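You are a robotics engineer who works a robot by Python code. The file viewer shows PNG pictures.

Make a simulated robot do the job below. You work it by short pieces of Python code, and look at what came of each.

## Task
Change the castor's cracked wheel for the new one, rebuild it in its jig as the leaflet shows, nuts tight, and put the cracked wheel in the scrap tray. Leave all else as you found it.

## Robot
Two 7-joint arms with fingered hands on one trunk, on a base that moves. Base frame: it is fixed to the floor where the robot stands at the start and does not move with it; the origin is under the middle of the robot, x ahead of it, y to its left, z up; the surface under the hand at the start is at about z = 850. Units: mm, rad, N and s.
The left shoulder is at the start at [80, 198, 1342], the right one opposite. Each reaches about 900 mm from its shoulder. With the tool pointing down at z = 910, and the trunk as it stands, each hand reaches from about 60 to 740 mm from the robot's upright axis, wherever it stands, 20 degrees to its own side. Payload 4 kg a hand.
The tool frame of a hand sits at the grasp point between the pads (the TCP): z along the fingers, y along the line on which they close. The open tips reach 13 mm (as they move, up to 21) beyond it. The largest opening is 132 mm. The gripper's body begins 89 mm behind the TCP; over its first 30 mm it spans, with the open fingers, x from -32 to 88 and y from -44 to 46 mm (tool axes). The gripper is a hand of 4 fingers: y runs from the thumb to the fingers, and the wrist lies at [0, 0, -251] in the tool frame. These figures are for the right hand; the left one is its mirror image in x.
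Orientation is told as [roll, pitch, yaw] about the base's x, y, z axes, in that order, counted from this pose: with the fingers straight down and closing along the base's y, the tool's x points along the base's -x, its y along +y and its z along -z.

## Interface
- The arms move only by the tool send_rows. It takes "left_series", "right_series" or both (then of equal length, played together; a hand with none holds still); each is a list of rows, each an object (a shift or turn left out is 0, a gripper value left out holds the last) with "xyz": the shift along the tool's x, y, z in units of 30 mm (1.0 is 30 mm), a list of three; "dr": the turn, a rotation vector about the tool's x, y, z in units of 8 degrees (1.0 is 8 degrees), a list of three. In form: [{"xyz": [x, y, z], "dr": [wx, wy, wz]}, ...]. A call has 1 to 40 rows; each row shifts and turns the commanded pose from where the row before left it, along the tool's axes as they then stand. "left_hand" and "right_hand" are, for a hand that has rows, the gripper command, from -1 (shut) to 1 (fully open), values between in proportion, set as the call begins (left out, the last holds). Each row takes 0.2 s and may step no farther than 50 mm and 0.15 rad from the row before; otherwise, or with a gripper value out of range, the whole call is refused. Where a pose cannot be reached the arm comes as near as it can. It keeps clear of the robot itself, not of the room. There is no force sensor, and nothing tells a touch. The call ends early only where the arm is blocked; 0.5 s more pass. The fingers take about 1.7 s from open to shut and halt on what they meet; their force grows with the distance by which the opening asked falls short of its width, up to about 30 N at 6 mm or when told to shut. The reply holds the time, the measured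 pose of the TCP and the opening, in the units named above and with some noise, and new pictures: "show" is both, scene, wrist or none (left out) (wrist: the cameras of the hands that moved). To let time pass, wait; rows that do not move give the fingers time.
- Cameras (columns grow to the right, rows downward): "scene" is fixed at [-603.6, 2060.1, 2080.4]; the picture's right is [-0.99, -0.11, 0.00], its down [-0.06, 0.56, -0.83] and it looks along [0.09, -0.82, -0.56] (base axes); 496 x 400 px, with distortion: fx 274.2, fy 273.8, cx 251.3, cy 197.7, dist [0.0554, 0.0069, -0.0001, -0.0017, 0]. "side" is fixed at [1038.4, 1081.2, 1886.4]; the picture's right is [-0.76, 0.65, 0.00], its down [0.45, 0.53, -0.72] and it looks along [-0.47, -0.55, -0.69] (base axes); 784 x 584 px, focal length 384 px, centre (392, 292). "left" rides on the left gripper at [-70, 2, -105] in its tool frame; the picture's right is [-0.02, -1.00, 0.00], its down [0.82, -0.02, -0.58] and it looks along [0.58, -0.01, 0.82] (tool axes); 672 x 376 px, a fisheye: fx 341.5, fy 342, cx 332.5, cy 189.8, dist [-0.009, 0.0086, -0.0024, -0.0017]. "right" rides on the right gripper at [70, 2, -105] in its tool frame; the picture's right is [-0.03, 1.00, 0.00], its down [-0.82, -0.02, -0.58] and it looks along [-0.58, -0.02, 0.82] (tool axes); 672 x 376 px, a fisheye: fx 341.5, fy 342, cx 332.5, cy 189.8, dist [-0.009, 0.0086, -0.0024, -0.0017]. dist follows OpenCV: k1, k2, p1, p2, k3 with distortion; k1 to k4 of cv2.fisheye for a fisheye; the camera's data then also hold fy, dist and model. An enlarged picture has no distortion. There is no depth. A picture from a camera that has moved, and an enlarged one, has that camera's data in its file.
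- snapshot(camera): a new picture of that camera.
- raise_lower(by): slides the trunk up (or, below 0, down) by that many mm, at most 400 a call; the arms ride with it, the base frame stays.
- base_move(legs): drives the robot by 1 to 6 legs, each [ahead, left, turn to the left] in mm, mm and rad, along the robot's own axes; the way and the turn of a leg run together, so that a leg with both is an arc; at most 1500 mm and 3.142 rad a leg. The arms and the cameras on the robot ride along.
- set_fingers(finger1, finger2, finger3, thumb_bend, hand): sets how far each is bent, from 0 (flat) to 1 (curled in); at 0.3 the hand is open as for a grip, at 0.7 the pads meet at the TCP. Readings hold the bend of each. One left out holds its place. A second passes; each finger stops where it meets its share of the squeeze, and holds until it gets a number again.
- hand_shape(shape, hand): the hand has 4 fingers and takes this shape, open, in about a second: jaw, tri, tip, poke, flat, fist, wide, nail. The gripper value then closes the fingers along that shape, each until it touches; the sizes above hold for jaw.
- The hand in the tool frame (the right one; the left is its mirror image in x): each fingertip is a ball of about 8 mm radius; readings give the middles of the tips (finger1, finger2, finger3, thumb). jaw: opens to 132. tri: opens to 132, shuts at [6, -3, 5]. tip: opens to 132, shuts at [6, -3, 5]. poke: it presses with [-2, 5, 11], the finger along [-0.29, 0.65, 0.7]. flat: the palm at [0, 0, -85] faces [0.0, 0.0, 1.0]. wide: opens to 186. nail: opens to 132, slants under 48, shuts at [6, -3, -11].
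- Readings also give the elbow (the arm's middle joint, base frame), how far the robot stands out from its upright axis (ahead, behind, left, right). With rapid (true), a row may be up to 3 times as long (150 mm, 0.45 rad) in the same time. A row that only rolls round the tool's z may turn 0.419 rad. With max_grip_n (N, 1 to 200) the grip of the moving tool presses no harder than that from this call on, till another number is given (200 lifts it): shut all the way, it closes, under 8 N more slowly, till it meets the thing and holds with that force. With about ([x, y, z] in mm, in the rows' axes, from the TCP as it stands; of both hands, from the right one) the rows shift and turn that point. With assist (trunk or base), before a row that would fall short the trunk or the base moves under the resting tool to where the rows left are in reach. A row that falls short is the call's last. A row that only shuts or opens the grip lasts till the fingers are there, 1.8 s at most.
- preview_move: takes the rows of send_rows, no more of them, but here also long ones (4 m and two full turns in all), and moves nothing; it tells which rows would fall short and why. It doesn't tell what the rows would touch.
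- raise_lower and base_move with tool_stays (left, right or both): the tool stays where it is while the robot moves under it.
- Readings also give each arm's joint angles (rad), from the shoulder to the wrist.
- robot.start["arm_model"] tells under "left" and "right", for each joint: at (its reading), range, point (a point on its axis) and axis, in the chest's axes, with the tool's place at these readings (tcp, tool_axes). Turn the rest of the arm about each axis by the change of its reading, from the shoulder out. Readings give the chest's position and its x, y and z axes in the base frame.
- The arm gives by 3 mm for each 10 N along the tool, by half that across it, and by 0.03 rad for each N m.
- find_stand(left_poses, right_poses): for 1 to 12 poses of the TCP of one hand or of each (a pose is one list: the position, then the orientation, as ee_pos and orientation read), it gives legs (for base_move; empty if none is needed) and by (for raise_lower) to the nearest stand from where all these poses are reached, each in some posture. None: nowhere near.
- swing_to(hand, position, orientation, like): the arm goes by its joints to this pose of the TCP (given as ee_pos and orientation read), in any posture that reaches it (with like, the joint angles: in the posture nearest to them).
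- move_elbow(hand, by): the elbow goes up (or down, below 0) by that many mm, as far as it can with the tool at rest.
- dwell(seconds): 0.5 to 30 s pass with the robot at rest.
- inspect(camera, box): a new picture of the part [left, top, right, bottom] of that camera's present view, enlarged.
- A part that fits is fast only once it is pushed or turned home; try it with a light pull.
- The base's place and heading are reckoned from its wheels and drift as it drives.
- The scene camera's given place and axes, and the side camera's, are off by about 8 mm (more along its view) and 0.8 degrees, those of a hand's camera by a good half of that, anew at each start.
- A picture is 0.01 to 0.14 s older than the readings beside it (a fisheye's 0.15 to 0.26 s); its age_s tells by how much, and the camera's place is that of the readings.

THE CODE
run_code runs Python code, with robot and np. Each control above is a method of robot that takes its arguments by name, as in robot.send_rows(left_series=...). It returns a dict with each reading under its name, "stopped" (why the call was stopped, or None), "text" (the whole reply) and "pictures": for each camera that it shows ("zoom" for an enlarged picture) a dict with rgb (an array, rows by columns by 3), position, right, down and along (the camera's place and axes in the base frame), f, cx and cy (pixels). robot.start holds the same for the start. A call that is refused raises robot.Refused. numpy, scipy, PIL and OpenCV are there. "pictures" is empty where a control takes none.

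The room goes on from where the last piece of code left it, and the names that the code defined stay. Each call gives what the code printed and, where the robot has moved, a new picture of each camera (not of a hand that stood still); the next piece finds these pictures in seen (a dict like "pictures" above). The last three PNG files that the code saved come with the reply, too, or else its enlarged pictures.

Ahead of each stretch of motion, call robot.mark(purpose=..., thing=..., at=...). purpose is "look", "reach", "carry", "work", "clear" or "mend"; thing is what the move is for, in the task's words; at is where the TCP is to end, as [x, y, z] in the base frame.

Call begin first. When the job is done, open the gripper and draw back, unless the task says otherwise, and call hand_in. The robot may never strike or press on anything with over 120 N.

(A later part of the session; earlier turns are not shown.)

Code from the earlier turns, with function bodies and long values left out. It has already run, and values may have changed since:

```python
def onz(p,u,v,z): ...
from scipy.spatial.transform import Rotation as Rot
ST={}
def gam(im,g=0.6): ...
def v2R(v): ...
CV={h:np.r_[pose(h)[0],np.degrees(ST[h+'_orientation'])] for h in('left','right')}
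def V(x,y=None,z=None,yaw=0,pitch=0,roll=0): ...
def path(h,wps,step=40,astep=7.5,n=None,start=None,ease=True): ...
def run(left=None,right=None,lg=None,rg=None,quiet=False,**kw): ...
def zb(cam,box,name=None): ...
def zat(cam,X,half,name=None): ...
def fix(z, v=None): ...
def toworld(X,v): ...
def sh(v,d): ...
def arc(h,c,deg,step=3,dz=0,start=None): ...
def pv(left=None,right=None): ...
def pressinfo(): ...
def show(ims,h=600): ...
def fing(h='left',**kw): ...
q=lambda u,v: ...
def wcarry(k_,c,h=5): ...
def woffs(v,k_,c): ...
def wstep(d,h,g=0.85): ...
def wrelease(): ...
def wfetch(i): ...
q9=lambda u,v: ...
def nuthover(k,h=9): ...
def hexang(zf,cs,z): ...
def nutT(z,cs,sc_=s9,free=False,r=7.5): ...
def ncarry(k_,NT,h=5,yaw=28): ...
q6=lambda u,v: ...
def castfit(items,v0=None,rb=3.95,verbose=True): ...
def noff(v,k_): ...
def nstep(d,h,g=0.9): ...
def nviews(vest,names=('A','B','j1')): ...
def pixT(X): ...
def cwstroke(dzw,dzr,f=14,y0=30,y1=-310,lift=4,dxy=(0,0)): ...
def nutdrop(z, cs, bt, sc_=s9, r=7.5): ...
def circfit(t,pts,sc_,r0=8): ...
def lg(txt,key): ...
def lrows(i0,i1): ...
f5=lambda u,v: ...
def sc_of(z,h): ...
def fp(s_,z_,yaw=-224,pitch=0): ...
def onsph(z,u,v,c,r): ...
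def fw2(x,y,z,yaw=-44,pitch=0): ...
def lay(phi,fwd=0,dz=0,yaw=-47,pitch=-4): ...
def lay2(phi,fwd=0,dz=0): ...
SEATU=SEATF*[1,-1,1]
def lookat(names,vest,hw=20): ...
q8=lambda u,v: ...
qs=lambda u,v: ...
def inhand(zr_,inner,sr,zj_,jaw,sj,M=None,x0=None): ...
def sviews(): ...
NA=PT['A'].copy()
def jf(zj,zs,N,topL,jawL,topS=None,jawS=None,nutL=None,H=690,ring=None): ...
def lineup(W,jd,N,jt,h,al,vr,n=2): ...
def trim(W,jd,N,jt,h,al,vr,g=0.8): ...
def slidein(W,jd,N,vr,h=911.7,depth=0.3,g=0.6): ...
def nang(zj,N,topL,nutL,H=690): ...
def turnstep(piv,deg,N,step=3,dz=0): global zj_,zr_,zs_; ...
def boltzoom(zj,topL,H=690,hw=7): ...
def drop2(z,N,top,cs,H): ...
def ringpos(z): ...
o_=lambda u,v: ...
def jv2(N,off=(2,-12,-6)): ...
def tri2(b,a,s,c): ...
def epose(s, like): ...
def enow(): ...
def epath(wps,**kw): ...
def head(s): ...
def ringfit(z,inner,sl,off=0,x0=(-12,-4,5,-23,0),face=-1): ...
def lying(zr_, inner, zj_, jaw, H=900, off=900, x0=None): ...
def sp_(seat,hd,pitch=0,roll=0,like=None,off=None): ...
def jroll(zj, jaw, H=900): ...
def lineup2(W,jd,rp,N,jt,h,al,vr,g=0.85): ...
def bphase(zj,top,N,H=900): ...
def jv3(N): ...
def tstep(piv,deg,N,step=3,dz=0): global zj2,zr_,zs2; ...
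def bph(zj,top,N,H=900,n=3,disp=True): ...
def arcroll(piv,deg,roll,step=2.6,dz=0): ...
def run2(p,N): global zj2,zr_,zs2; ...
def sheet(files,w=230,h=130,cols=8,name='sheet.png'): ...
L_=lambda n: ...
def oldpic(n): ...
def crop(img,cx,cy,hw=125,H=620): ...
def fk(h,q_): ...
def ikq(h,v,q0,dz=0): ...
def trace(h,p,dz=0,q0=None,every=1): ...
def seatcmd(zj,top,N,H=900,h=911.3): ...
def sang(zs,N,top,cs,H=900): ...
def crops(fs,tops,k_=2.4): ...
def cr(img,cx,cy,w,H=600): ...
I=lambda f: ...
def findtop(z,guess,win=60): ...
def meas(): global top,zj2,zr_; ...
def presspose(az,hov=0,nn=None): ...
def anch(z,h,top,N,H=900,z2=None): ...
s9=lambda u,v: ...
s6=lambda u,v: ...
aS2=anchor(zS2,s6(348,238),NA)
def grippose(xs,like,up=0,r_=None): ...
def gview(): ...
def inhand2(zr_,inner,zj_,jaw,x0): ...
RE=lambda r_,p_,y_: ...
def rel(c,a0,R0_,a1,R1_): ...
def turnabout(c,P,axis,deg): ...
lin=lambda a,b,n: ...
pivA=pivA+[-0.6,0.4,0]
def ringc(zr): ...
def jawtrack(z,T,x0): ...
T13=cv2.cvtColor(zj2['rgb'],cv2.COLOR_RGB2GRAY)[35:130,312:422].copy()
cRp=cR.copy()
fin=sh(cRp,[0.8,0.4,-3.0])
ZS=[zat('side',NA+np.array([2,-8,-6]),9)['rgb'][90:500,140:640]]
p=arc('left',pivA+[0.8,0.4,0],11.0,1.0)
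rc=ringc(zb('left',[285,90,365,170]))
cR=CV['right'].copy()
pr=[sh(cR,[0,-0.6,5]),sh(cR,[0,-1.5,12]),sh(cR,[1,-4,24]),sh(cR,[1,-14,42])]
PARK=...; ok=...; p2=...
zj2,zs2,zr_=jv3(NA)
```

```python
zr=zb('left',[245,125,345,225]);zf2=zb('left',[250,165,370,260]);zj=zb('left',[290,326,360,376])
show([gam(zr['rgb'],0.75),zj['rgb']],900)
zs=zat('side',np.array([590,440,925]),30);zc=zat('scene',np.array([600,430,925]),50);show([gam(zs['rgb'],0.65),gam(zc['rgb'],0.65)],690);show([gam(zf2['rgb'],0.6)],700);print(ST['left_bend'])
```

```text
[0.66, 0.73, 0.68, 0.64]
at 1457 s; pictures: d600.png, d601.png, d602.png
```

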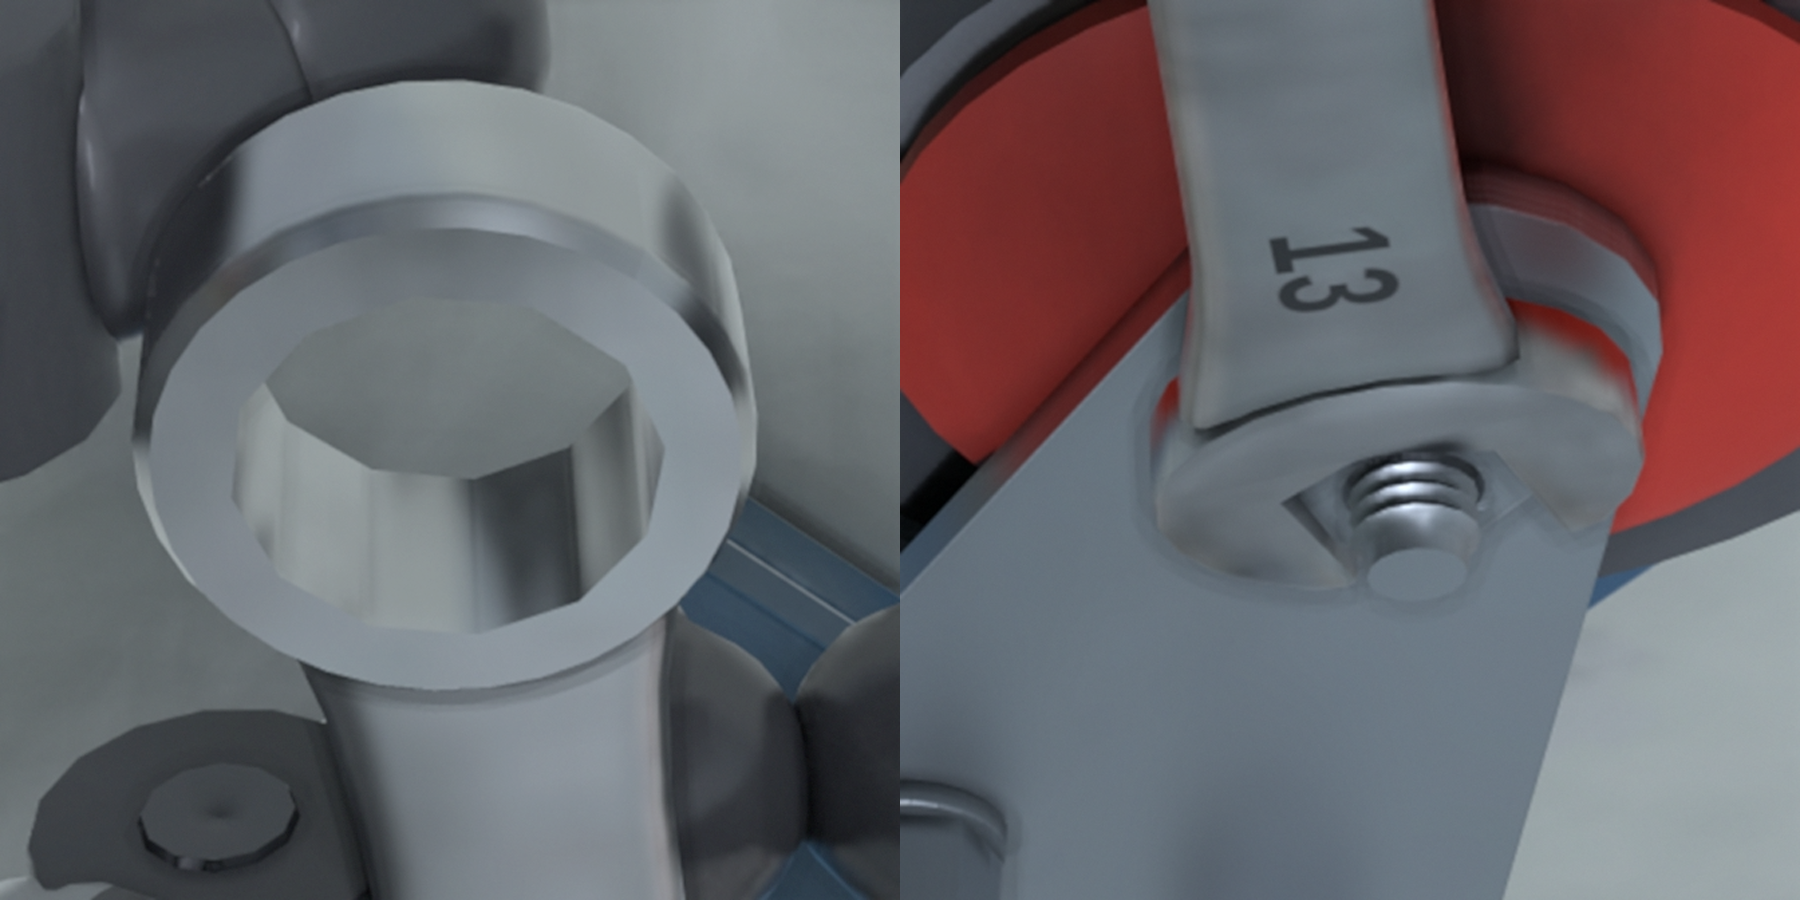

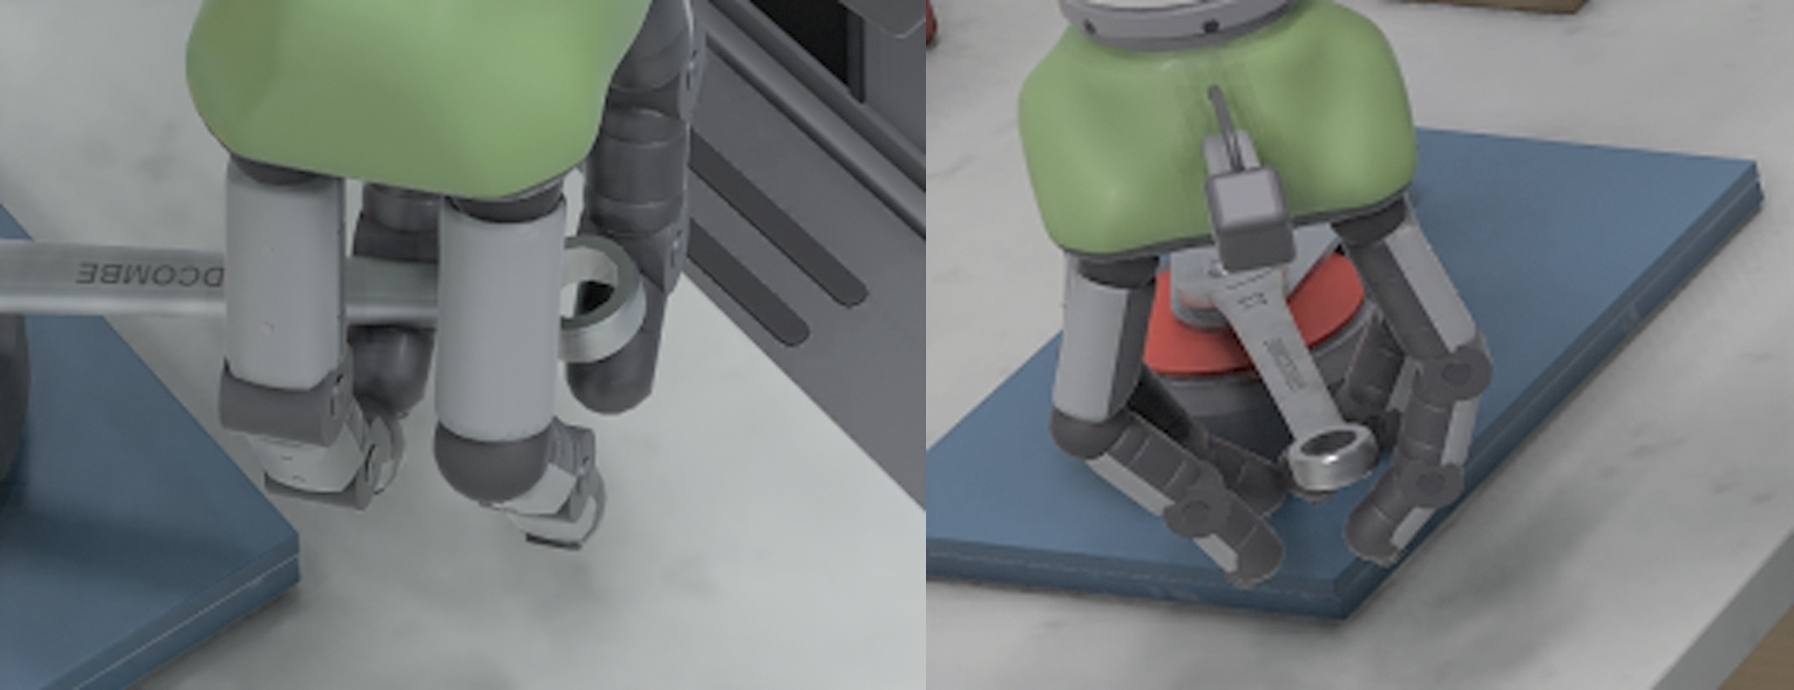

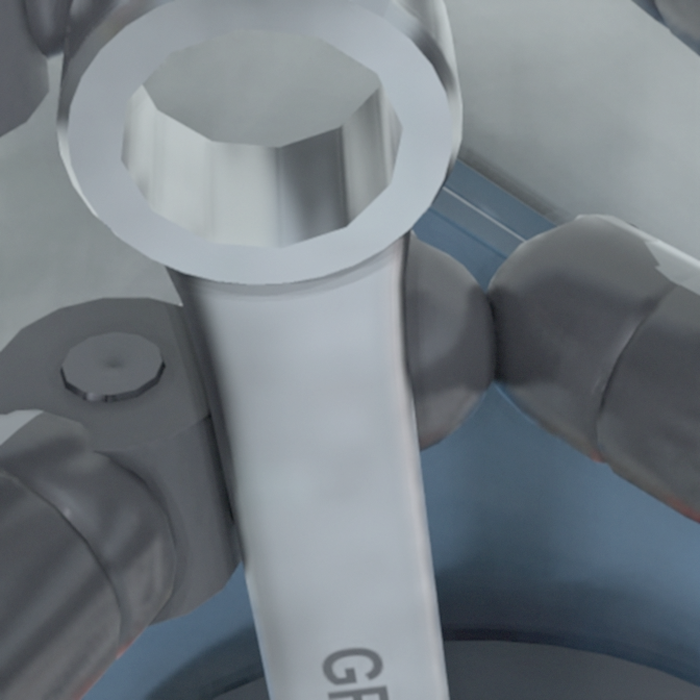

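```python
inner=[(417,297),(535,308),(627,364),(665,447),(648,535),(582,601),(479,633),(369,625),(277,575),(233,495),(316,331)]
a_,R_=inhand2(zr,inner,zj,{'cA':(381,502),'cB':(594,451),'tipA':(450,581),'tipB':(675,533)},[-19,10,-20,0,-7,5])
c=CV['left'].copy();vv=np.r_[c[:3]+[3,4,-1.4],c[3:]+[0,0.3,-0.15]]
print(Rot.from_matrix(v2R(vv)@R_).as_euler('xyz',degrees=True).round(1),'seat',toworld(a_+R_@SEATU,vv).round(1),'ring',toworld(a_,vv).round(1))
seat_t=a_+R_@SEATU;pv3=toworld(seat_t,c);hp=a_+R_@[37,0,0]
dg=np.degrees((hp[1]-(-4.1))/114);print('turn back',dg)
p=arc('left',pv3,dg,1.0,dz=3.0)
robot.mark(purpose='mend',thing='spanner (get it back between the fingertips)',at=list(map(float,p[-1][:3].round(0))))
run(left=p+[p[-1]]*2)
zr=zb('left',[275,105,375,205]);zj=zb('left',[290,326,360,376]);show([gam(zr['rgb'],0.75),zj['rgb']],900);print(ST['left_fingertips'],ST['left_bend'])
zc=zat('scene',np.array([600,430,925]),50);zf2=zb('left',[270,160,390,260]);show([gam(zc['rgb'],0.65),gam(zf2['rgb'],0.6)],690)
```

```text
ring mid [-15.95   8.37 -17.52] roll,pitch,yaw [-6.05 -6.21 -4.75] handle@front [ 20.7   5.3 -13.5] res 1.2
[ -3.    7.8 -50. ] seat [667.5 339.7 913.8] ring [569.7 453.2 934.3]
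turn back 4.734185974414225
1459.6 l cmd [ 574.6  434.7  921.2   -2.9   -2.1 -230.2] err [ 2.22  3.27 -0.68  0.34  0.12 -0.02] camerr [ 3.16  4.2  -1.71  0.17  0.07  0.22] w 15.7 q [0.766, -0.054, 0.641, 1.395, 0.949, -2.498, -2.239] chestz 1372.2
[[-18.5, 15.0, 6.5], [17.5, 1.8, 3.2], [18.0, -12.3, 6.0], [-18.3, -16.1, 4.9]] [0.66, 0.73, 0.68, 0.64]
at 1460 s; pictures: scene, left, side, d603.png, d604.png
```

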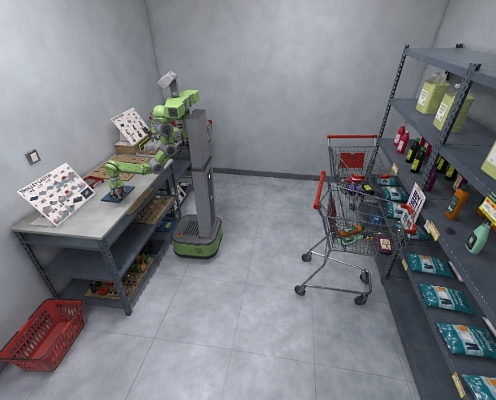

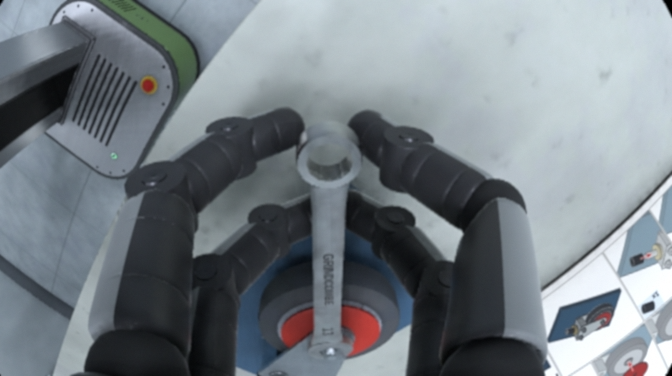

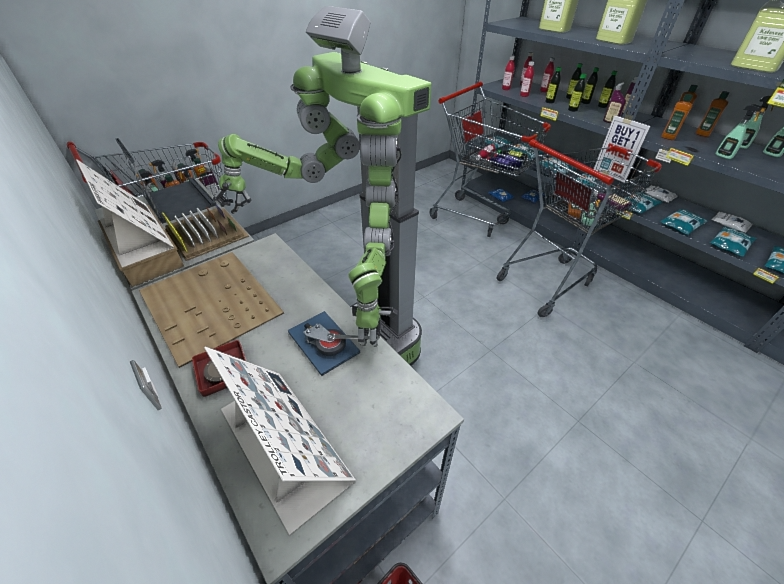

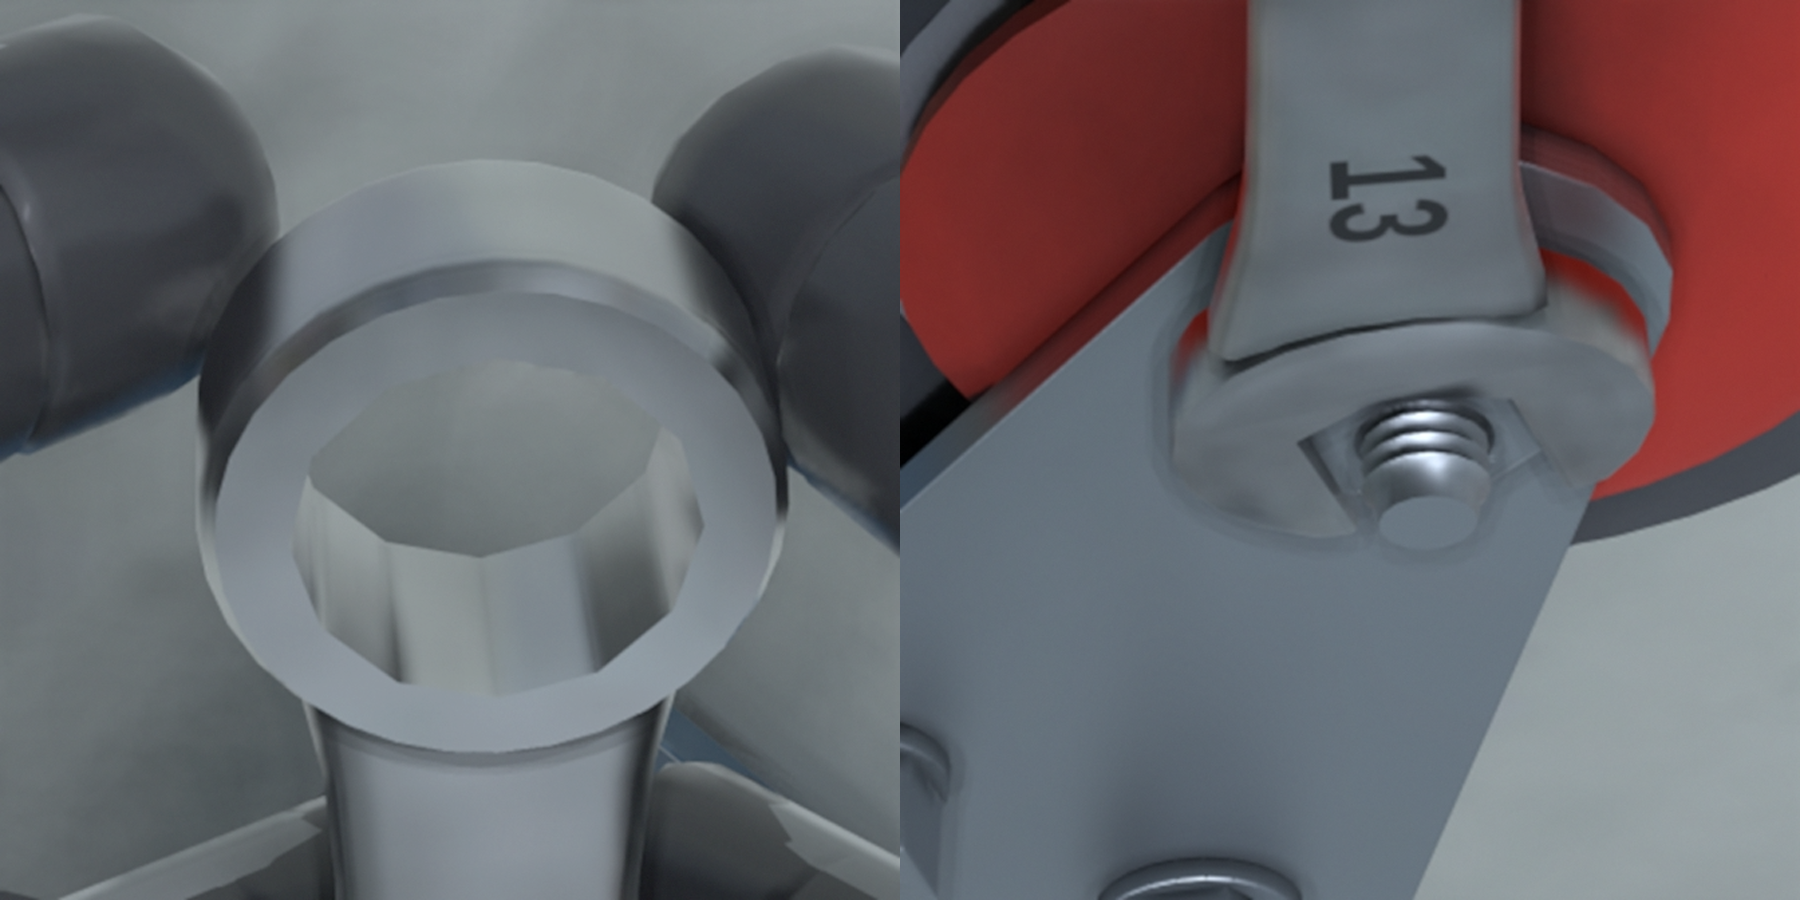

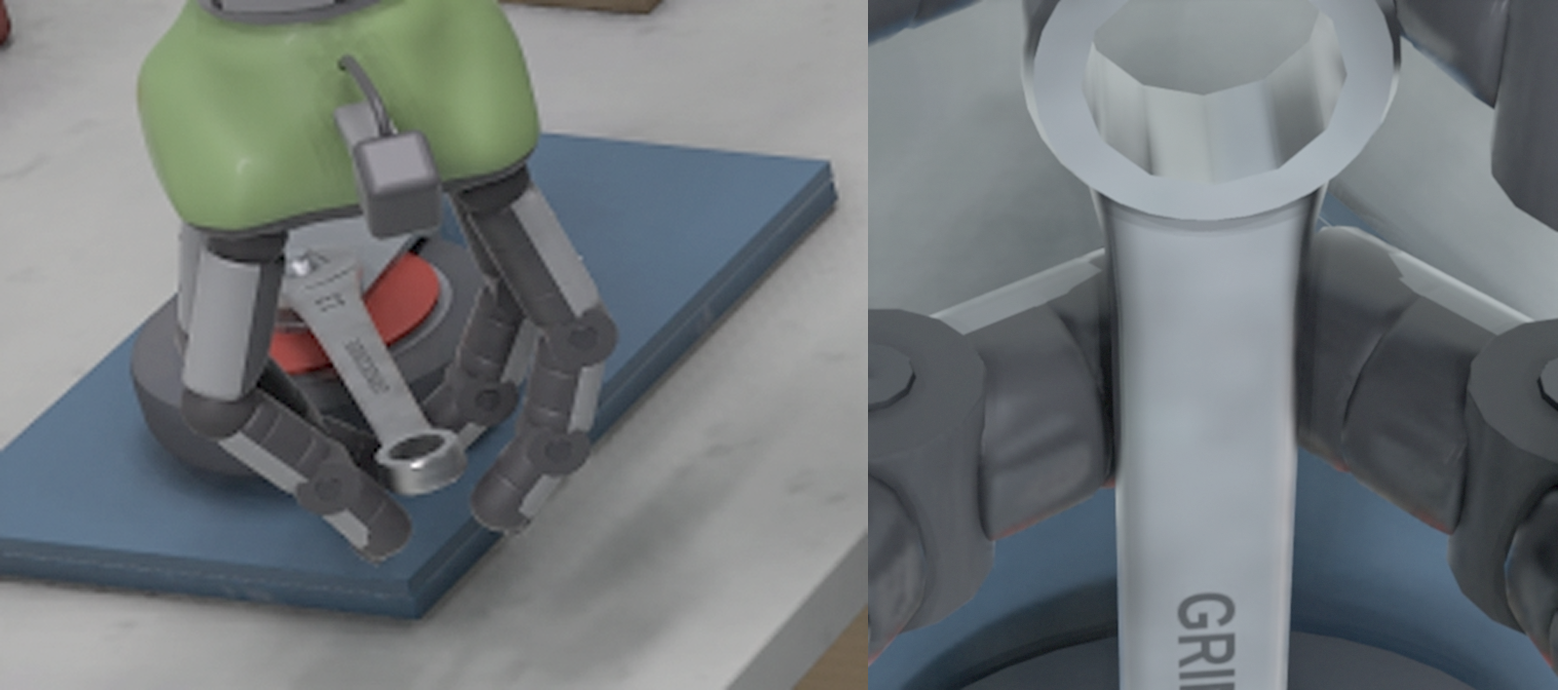

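```python
fing(finger1=0.6,thumb_bend=0.6)
fing(finger2=0.70)
fing(finger2=0.678)
r=run(left=[CV['left']]*2,quiet=True)
zr=zb('left',[275,90,375,190]);zj=zb('left',[290,326,360,376]);show([gam(zr['rgb'],0.75),zj['rgb']],900);print(ST['left_fingertips'],ST['left_bend'])
zc=zat('scene',np.array([600,430,925]),50);zf2=zb('left',[270,160,390,260]);show([gam(zc['rgb'],0.65),gam(zf2['rgb'],0.6)],690)
```

```text
1460.5 left [[-17.8, 23.8, 4.9], [17.5, 1.8, 3.2], [18.0, -12.3, 6.0], [-18.7, -23.7, 5.3]] err [ 2.3  2.8 -0.6  0.3  0.1 -0. ]
  1461.8 left [[-18.0, 25.8, 4.4], [18.0, 7.4, 5.1], [18.0, -12.3, 6.0], [-18.7, -23.7, 5.3]] err [ 1.4  2.5 -2.2  0.3  0.1 -0. ]
  1462.8 left [[-18.0, 25.8, 4.4], [18.1, 12.1, 3.9], [17.6, -12.3, 4.4], [-18.7, -23.7, 5.3]] err [ 1.4  2.6 -2.2  0.3  0.1 -0. ]
[[-18.0, 25.8, 4.4], [18.2, 11.2, 4.6], [18.0, -9.8, 6.0], [-18.7, -23.7, 5.3]] [0.6, 0.69, 0.69, 0.6]
at 1464 s; pictures: scene, left, side, d605.png, d606.png
```

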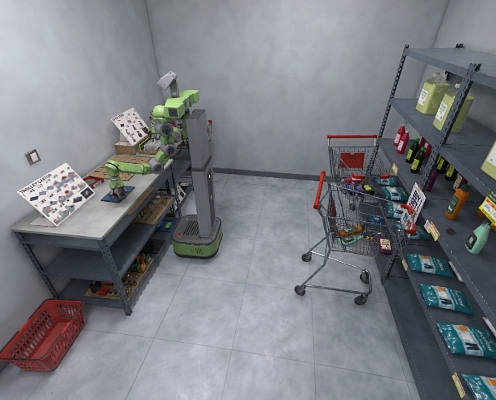

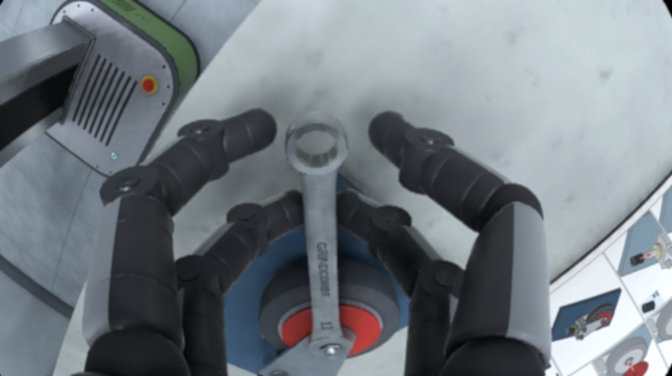

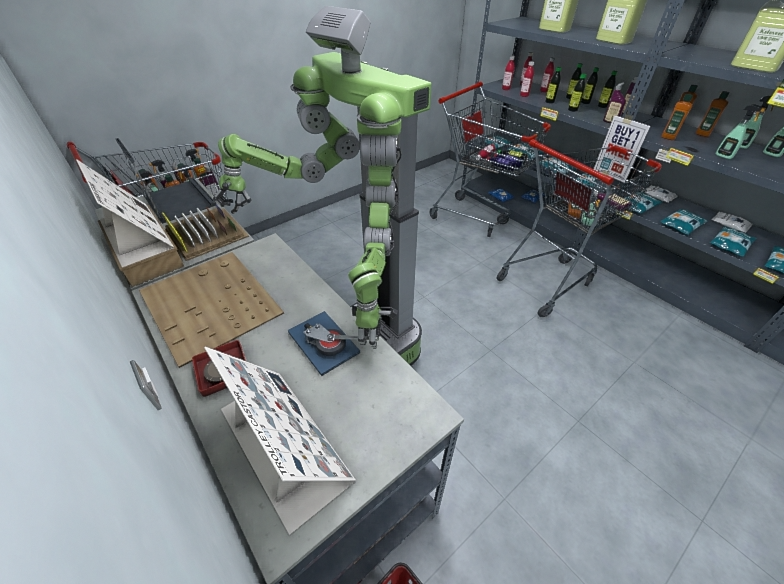

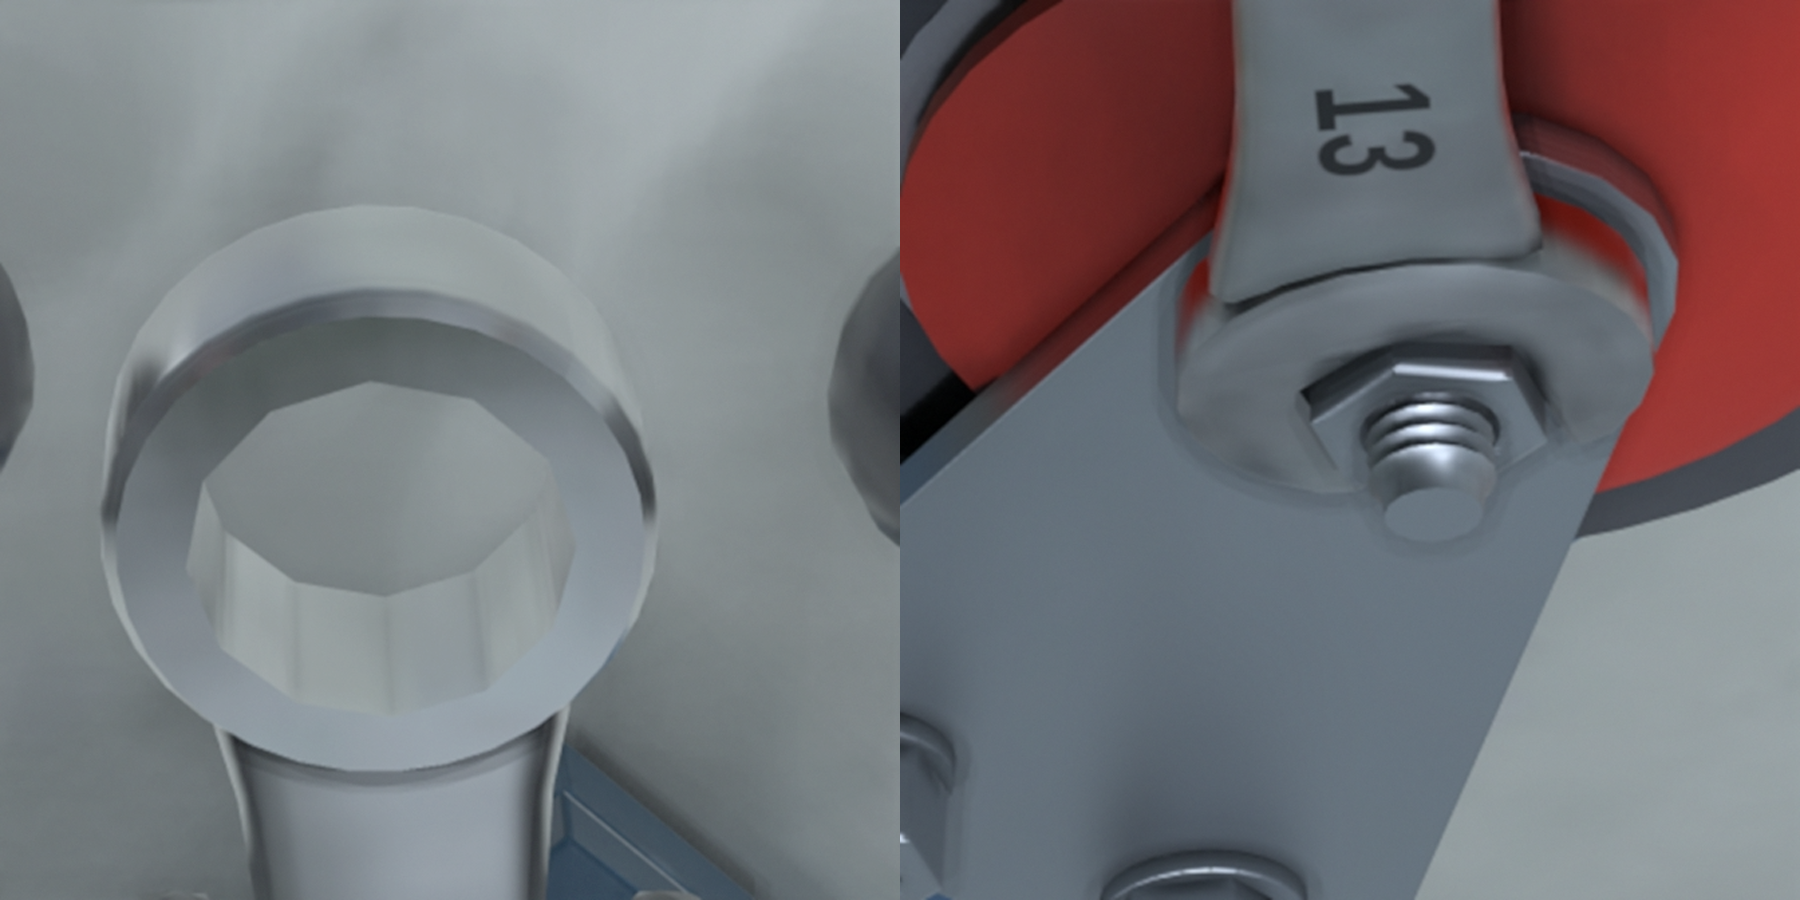

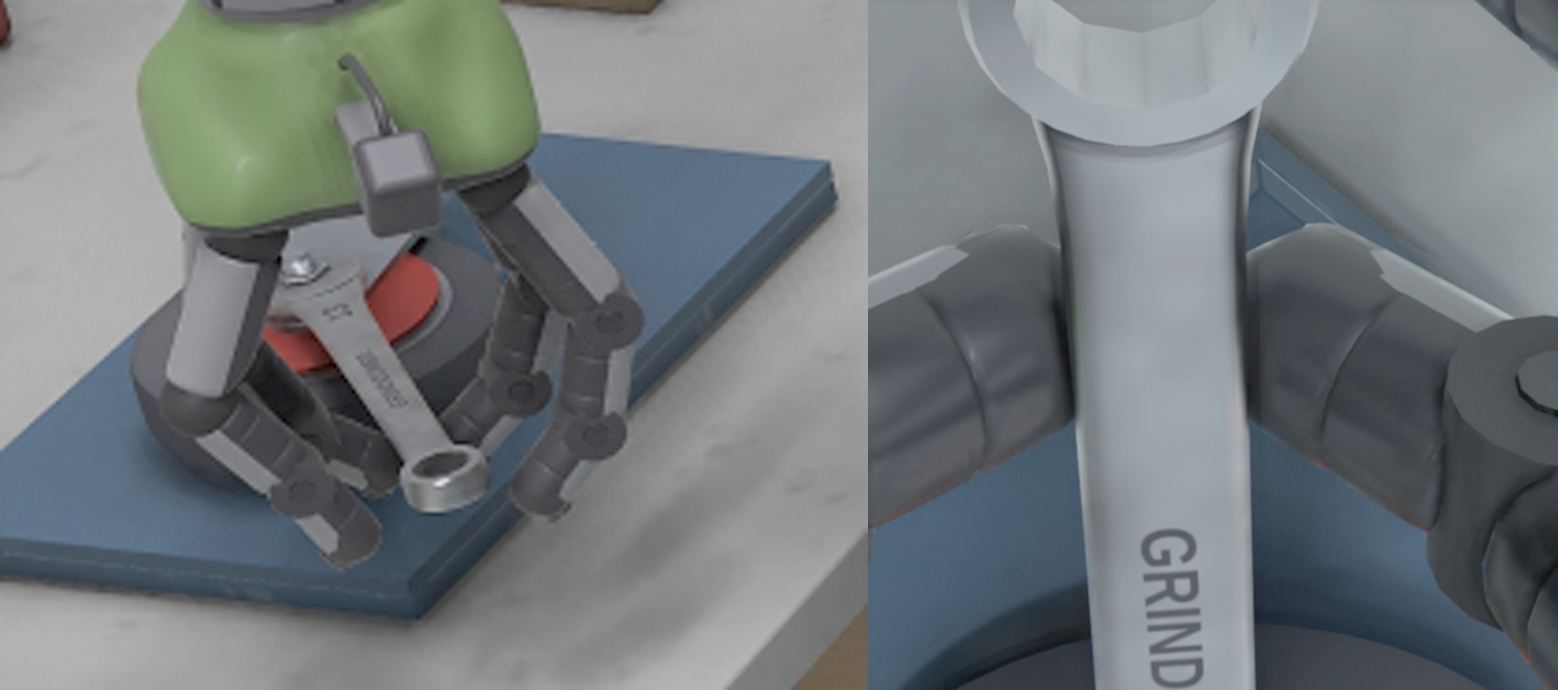

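```python
inner=[(372,381),(473,399),(549,462),(577,547),(556,630),(487,690),(390,714),(291,698),(216,646),(187,570),(203,483),(271,411)]
a_,R_=inhand2(zr,inner,zj,{'cA':(399,393),'cB':(611,345),'tipA':(465,489)},[-17,2,-3,0,-2,-2])
fing(finger3=0.668,finger2=0.68)
zr=zb('left',[275,90,375,190]);zj=zb('left',[290,326,360,376]);show([gam(zr['rgb'],0.75),zj['rgb']],900);print(ST['left_fingertips'],ST['left_bend'])
```

```text
ring mid [-17.19   1.79  -3.15] roll,pitch,yaw [-3.63 -3.14 -2.7 ] handle@front [19.7  0.1 -1.1] res 2.5
  1464.6 left [[-18.0, 25.8, 4.4], [17.9, 13.0, 4.7], [18.0, -13.8, 5.4], [-18.7, -23.7, 5.3]] err [ 1.4  2.5 -2.   0.3  0.1 -0. ]
[[-18.0, 25.8, 4.4], [17.9, 13.0, 4.7], [18.0, -13.8, 5.4], [-18.7, -23.7, 5.3]] [0.6, 0.67, 0.66, 0.6]
at 1465 s; pictures: scene, side, d607.png
```

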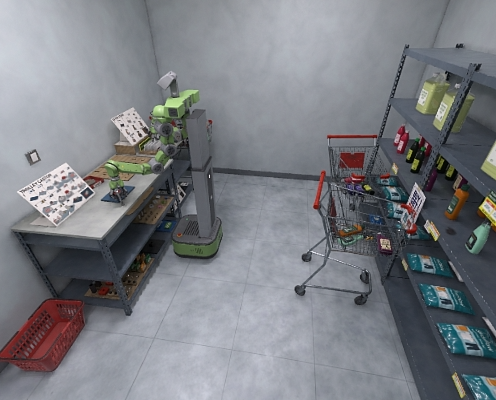

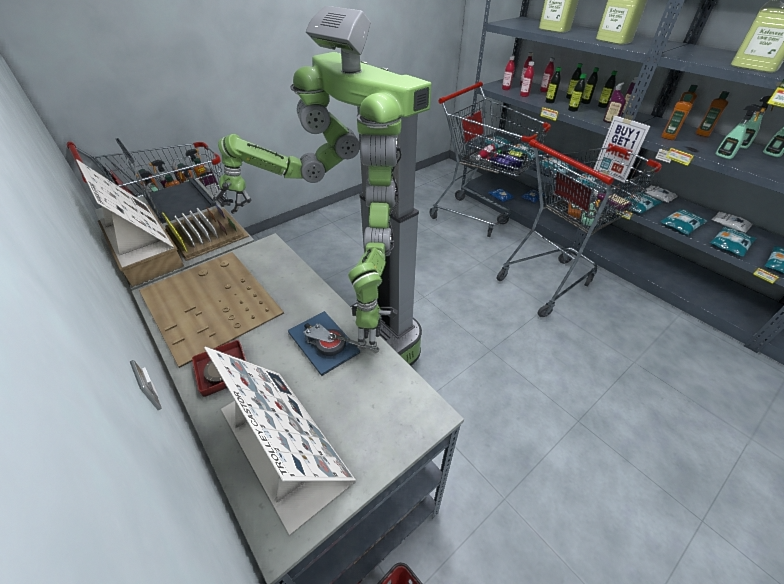

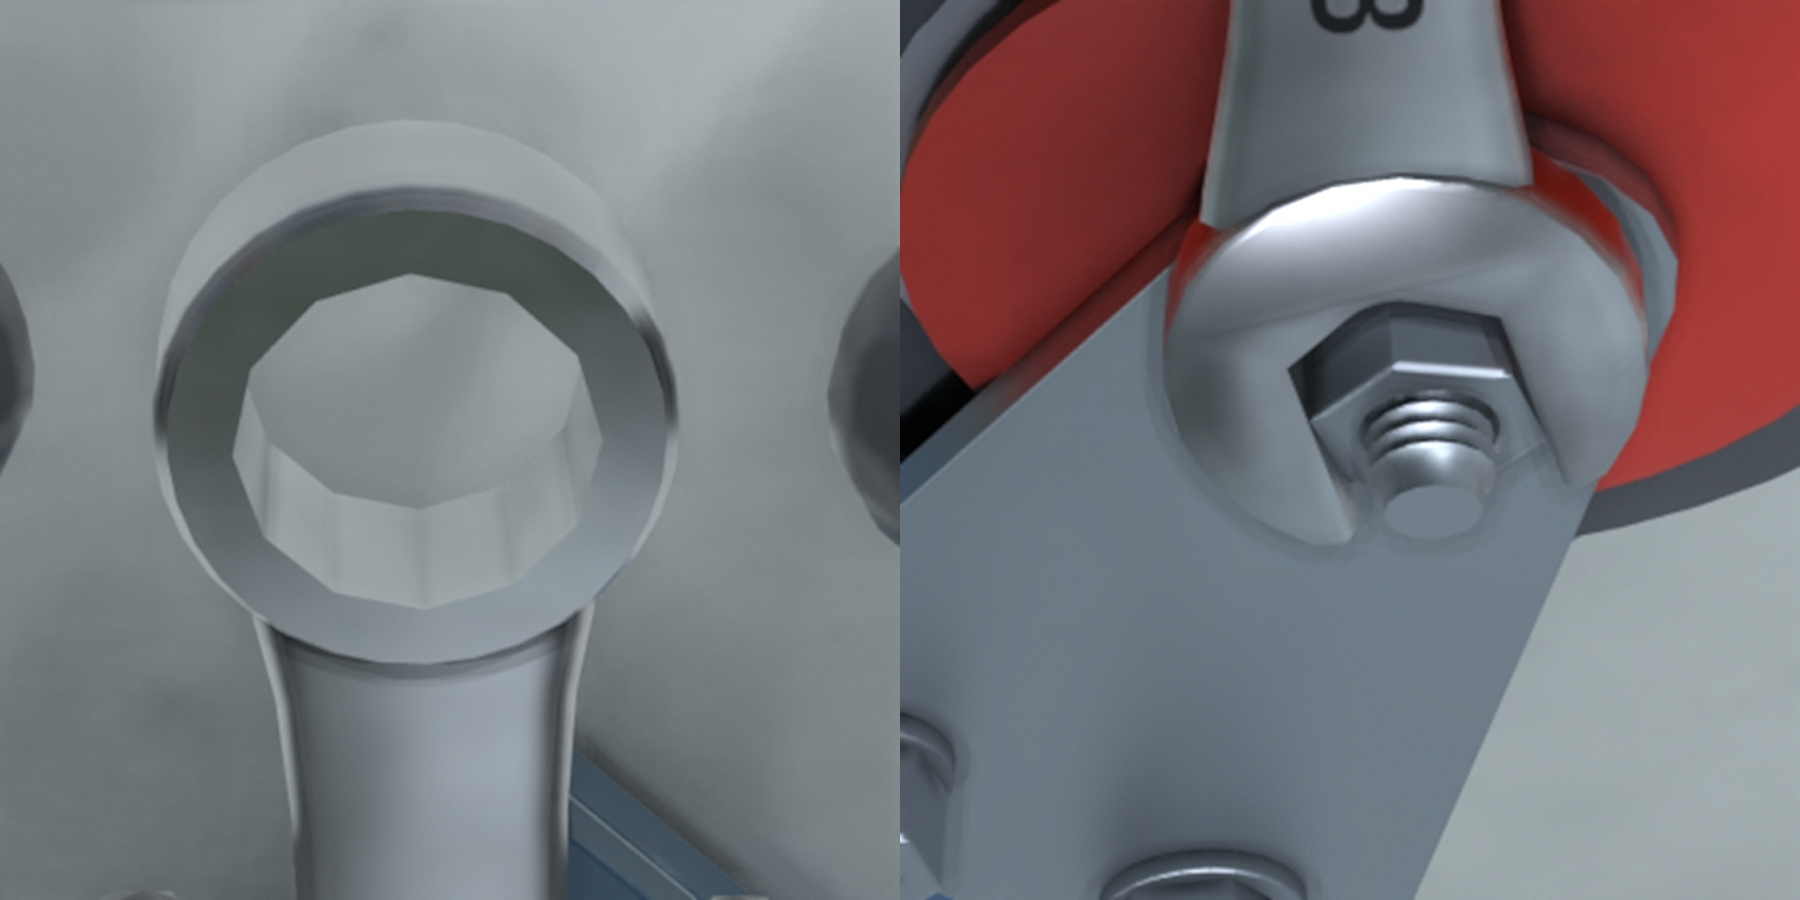

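```python
zl=robot.snapshot(camera='left')['pictures']['left'];zs=zat('side',np.array([610,420,890]),45);zc=zat('scene',np.array([610,420,890]),60)
show([zl['rgb']],752);show([gam(zs['rgb'],0.7),gam(zc['rgb'],0.7)],690)
```

```text
at 1465 s; pictures: d608.png, d609.png
```

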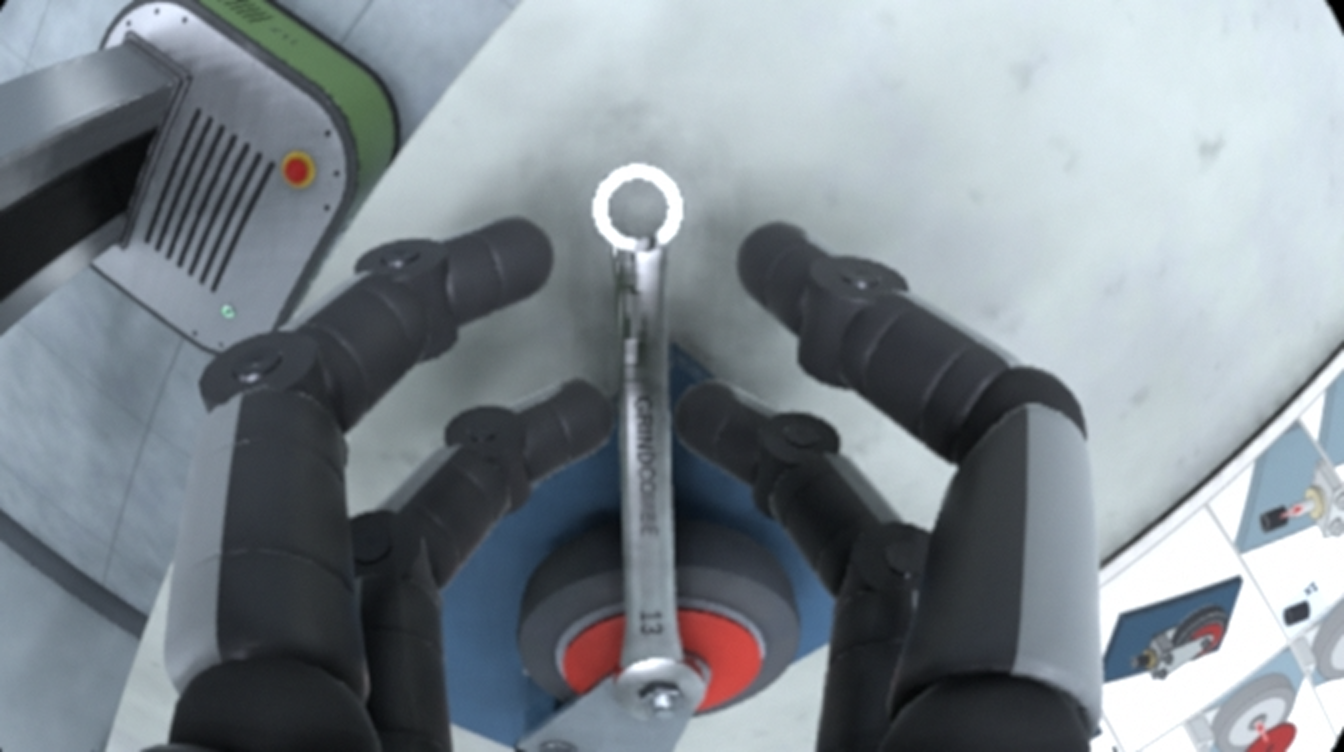

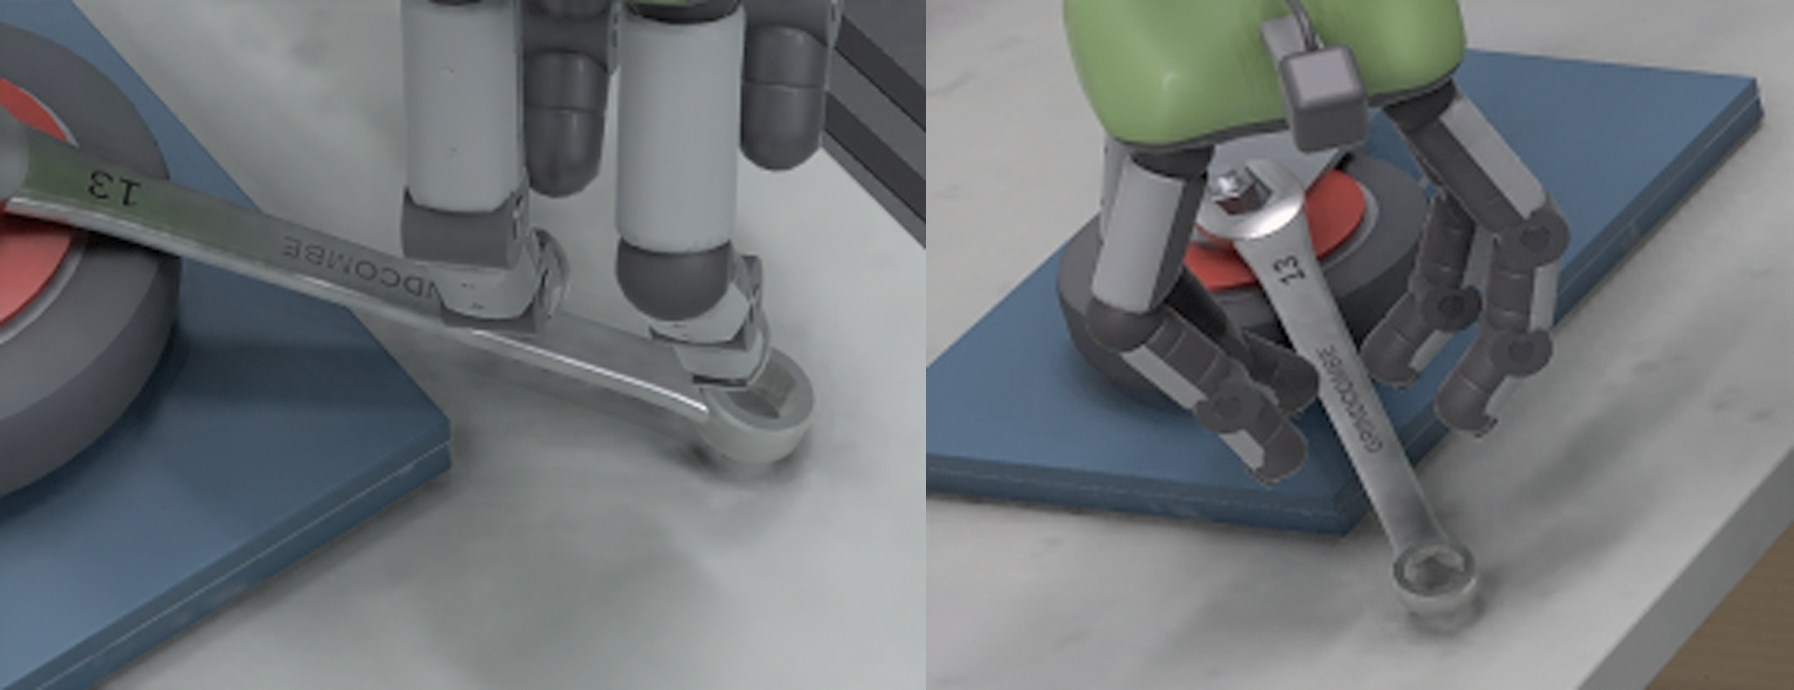

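```python
aS=fix(zs);aS['position']=aS2['position'];rt_=onz(aS,*s6(758,387),863.6);hdg=np.degrees(np.arctan2(*(NA-rt_)[1::-1]))-1.0
xs=np.r_[rt_,0,-21.5,hdg];Rs=Rot.from_euler('xyz',xs[3:],degrees=True).as_matrix();xs[:3]-=4.2*Rs[:,2];print(xs.round(1),np.linalg.norm((NA-xs[:3])[:2]))
RT=RE(0,8.0,0);rT=np.array([18.4,-1.2,3.6])-RT@[37,0,0];print(rT.round(1))
c=CV['left'].copy();DL=np.array([2.5,2.5,-1.2]);g=grippose(xs,c);up=sh(grippose(xs,c,13),-DL);print(g.round(1))
pg=path('left',[up],step=10,astep=3)
if pv(left=pg+[sh(g,-DL)]):
    robot.mark(purpose='mend',thing='spanner (pick it up by the ring)',at=list(map(float,g[:3].round(0))))
    fing(finger2=0.62,finger3=0.615)
    run(left=pg+[pg[-1]]*2)
    zr,zj,zs=gview()
```

```text
[560.5 445.7 859.7   0.  -21.5 -46.1] 150.02975216314056
[-18.2  -1.2   8.7]
[ 570.5  433.5  872.5   -0.    13.5 -226.1]
every row is in reach
  1465.7 left [[-18.0, 25.8, 4.4], [18.3, 20.9, 4.7], [18.1, -23.2, 4.7], [-18.7, -23.7, 5.3]] err [ 1.3  2.5 -2.1  0.3  0.1 -0. ]
1467.7 l cmd [ 564.7  434.5  885.8   -0.    13.5 -226.1] err [ 2.37  3.02 -2.25  0.    0.19  0.09] camerr [ 3.58  2.16 -1.92  0.05  0.06  0.06] w 33.7 q [0.941, -0.019, 0.583, 1.285, 1.157, -2.4, -2.33] chestz 1372.2
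[[-18.0, 25.8, 4.4], [18.3, 20.9, 4.7], [18.1, -23.2, 4.7], [-18.7, -23.7, 5.3]]
at 1468 s; pictures: scene, left, side, d610.png, d611.png
```

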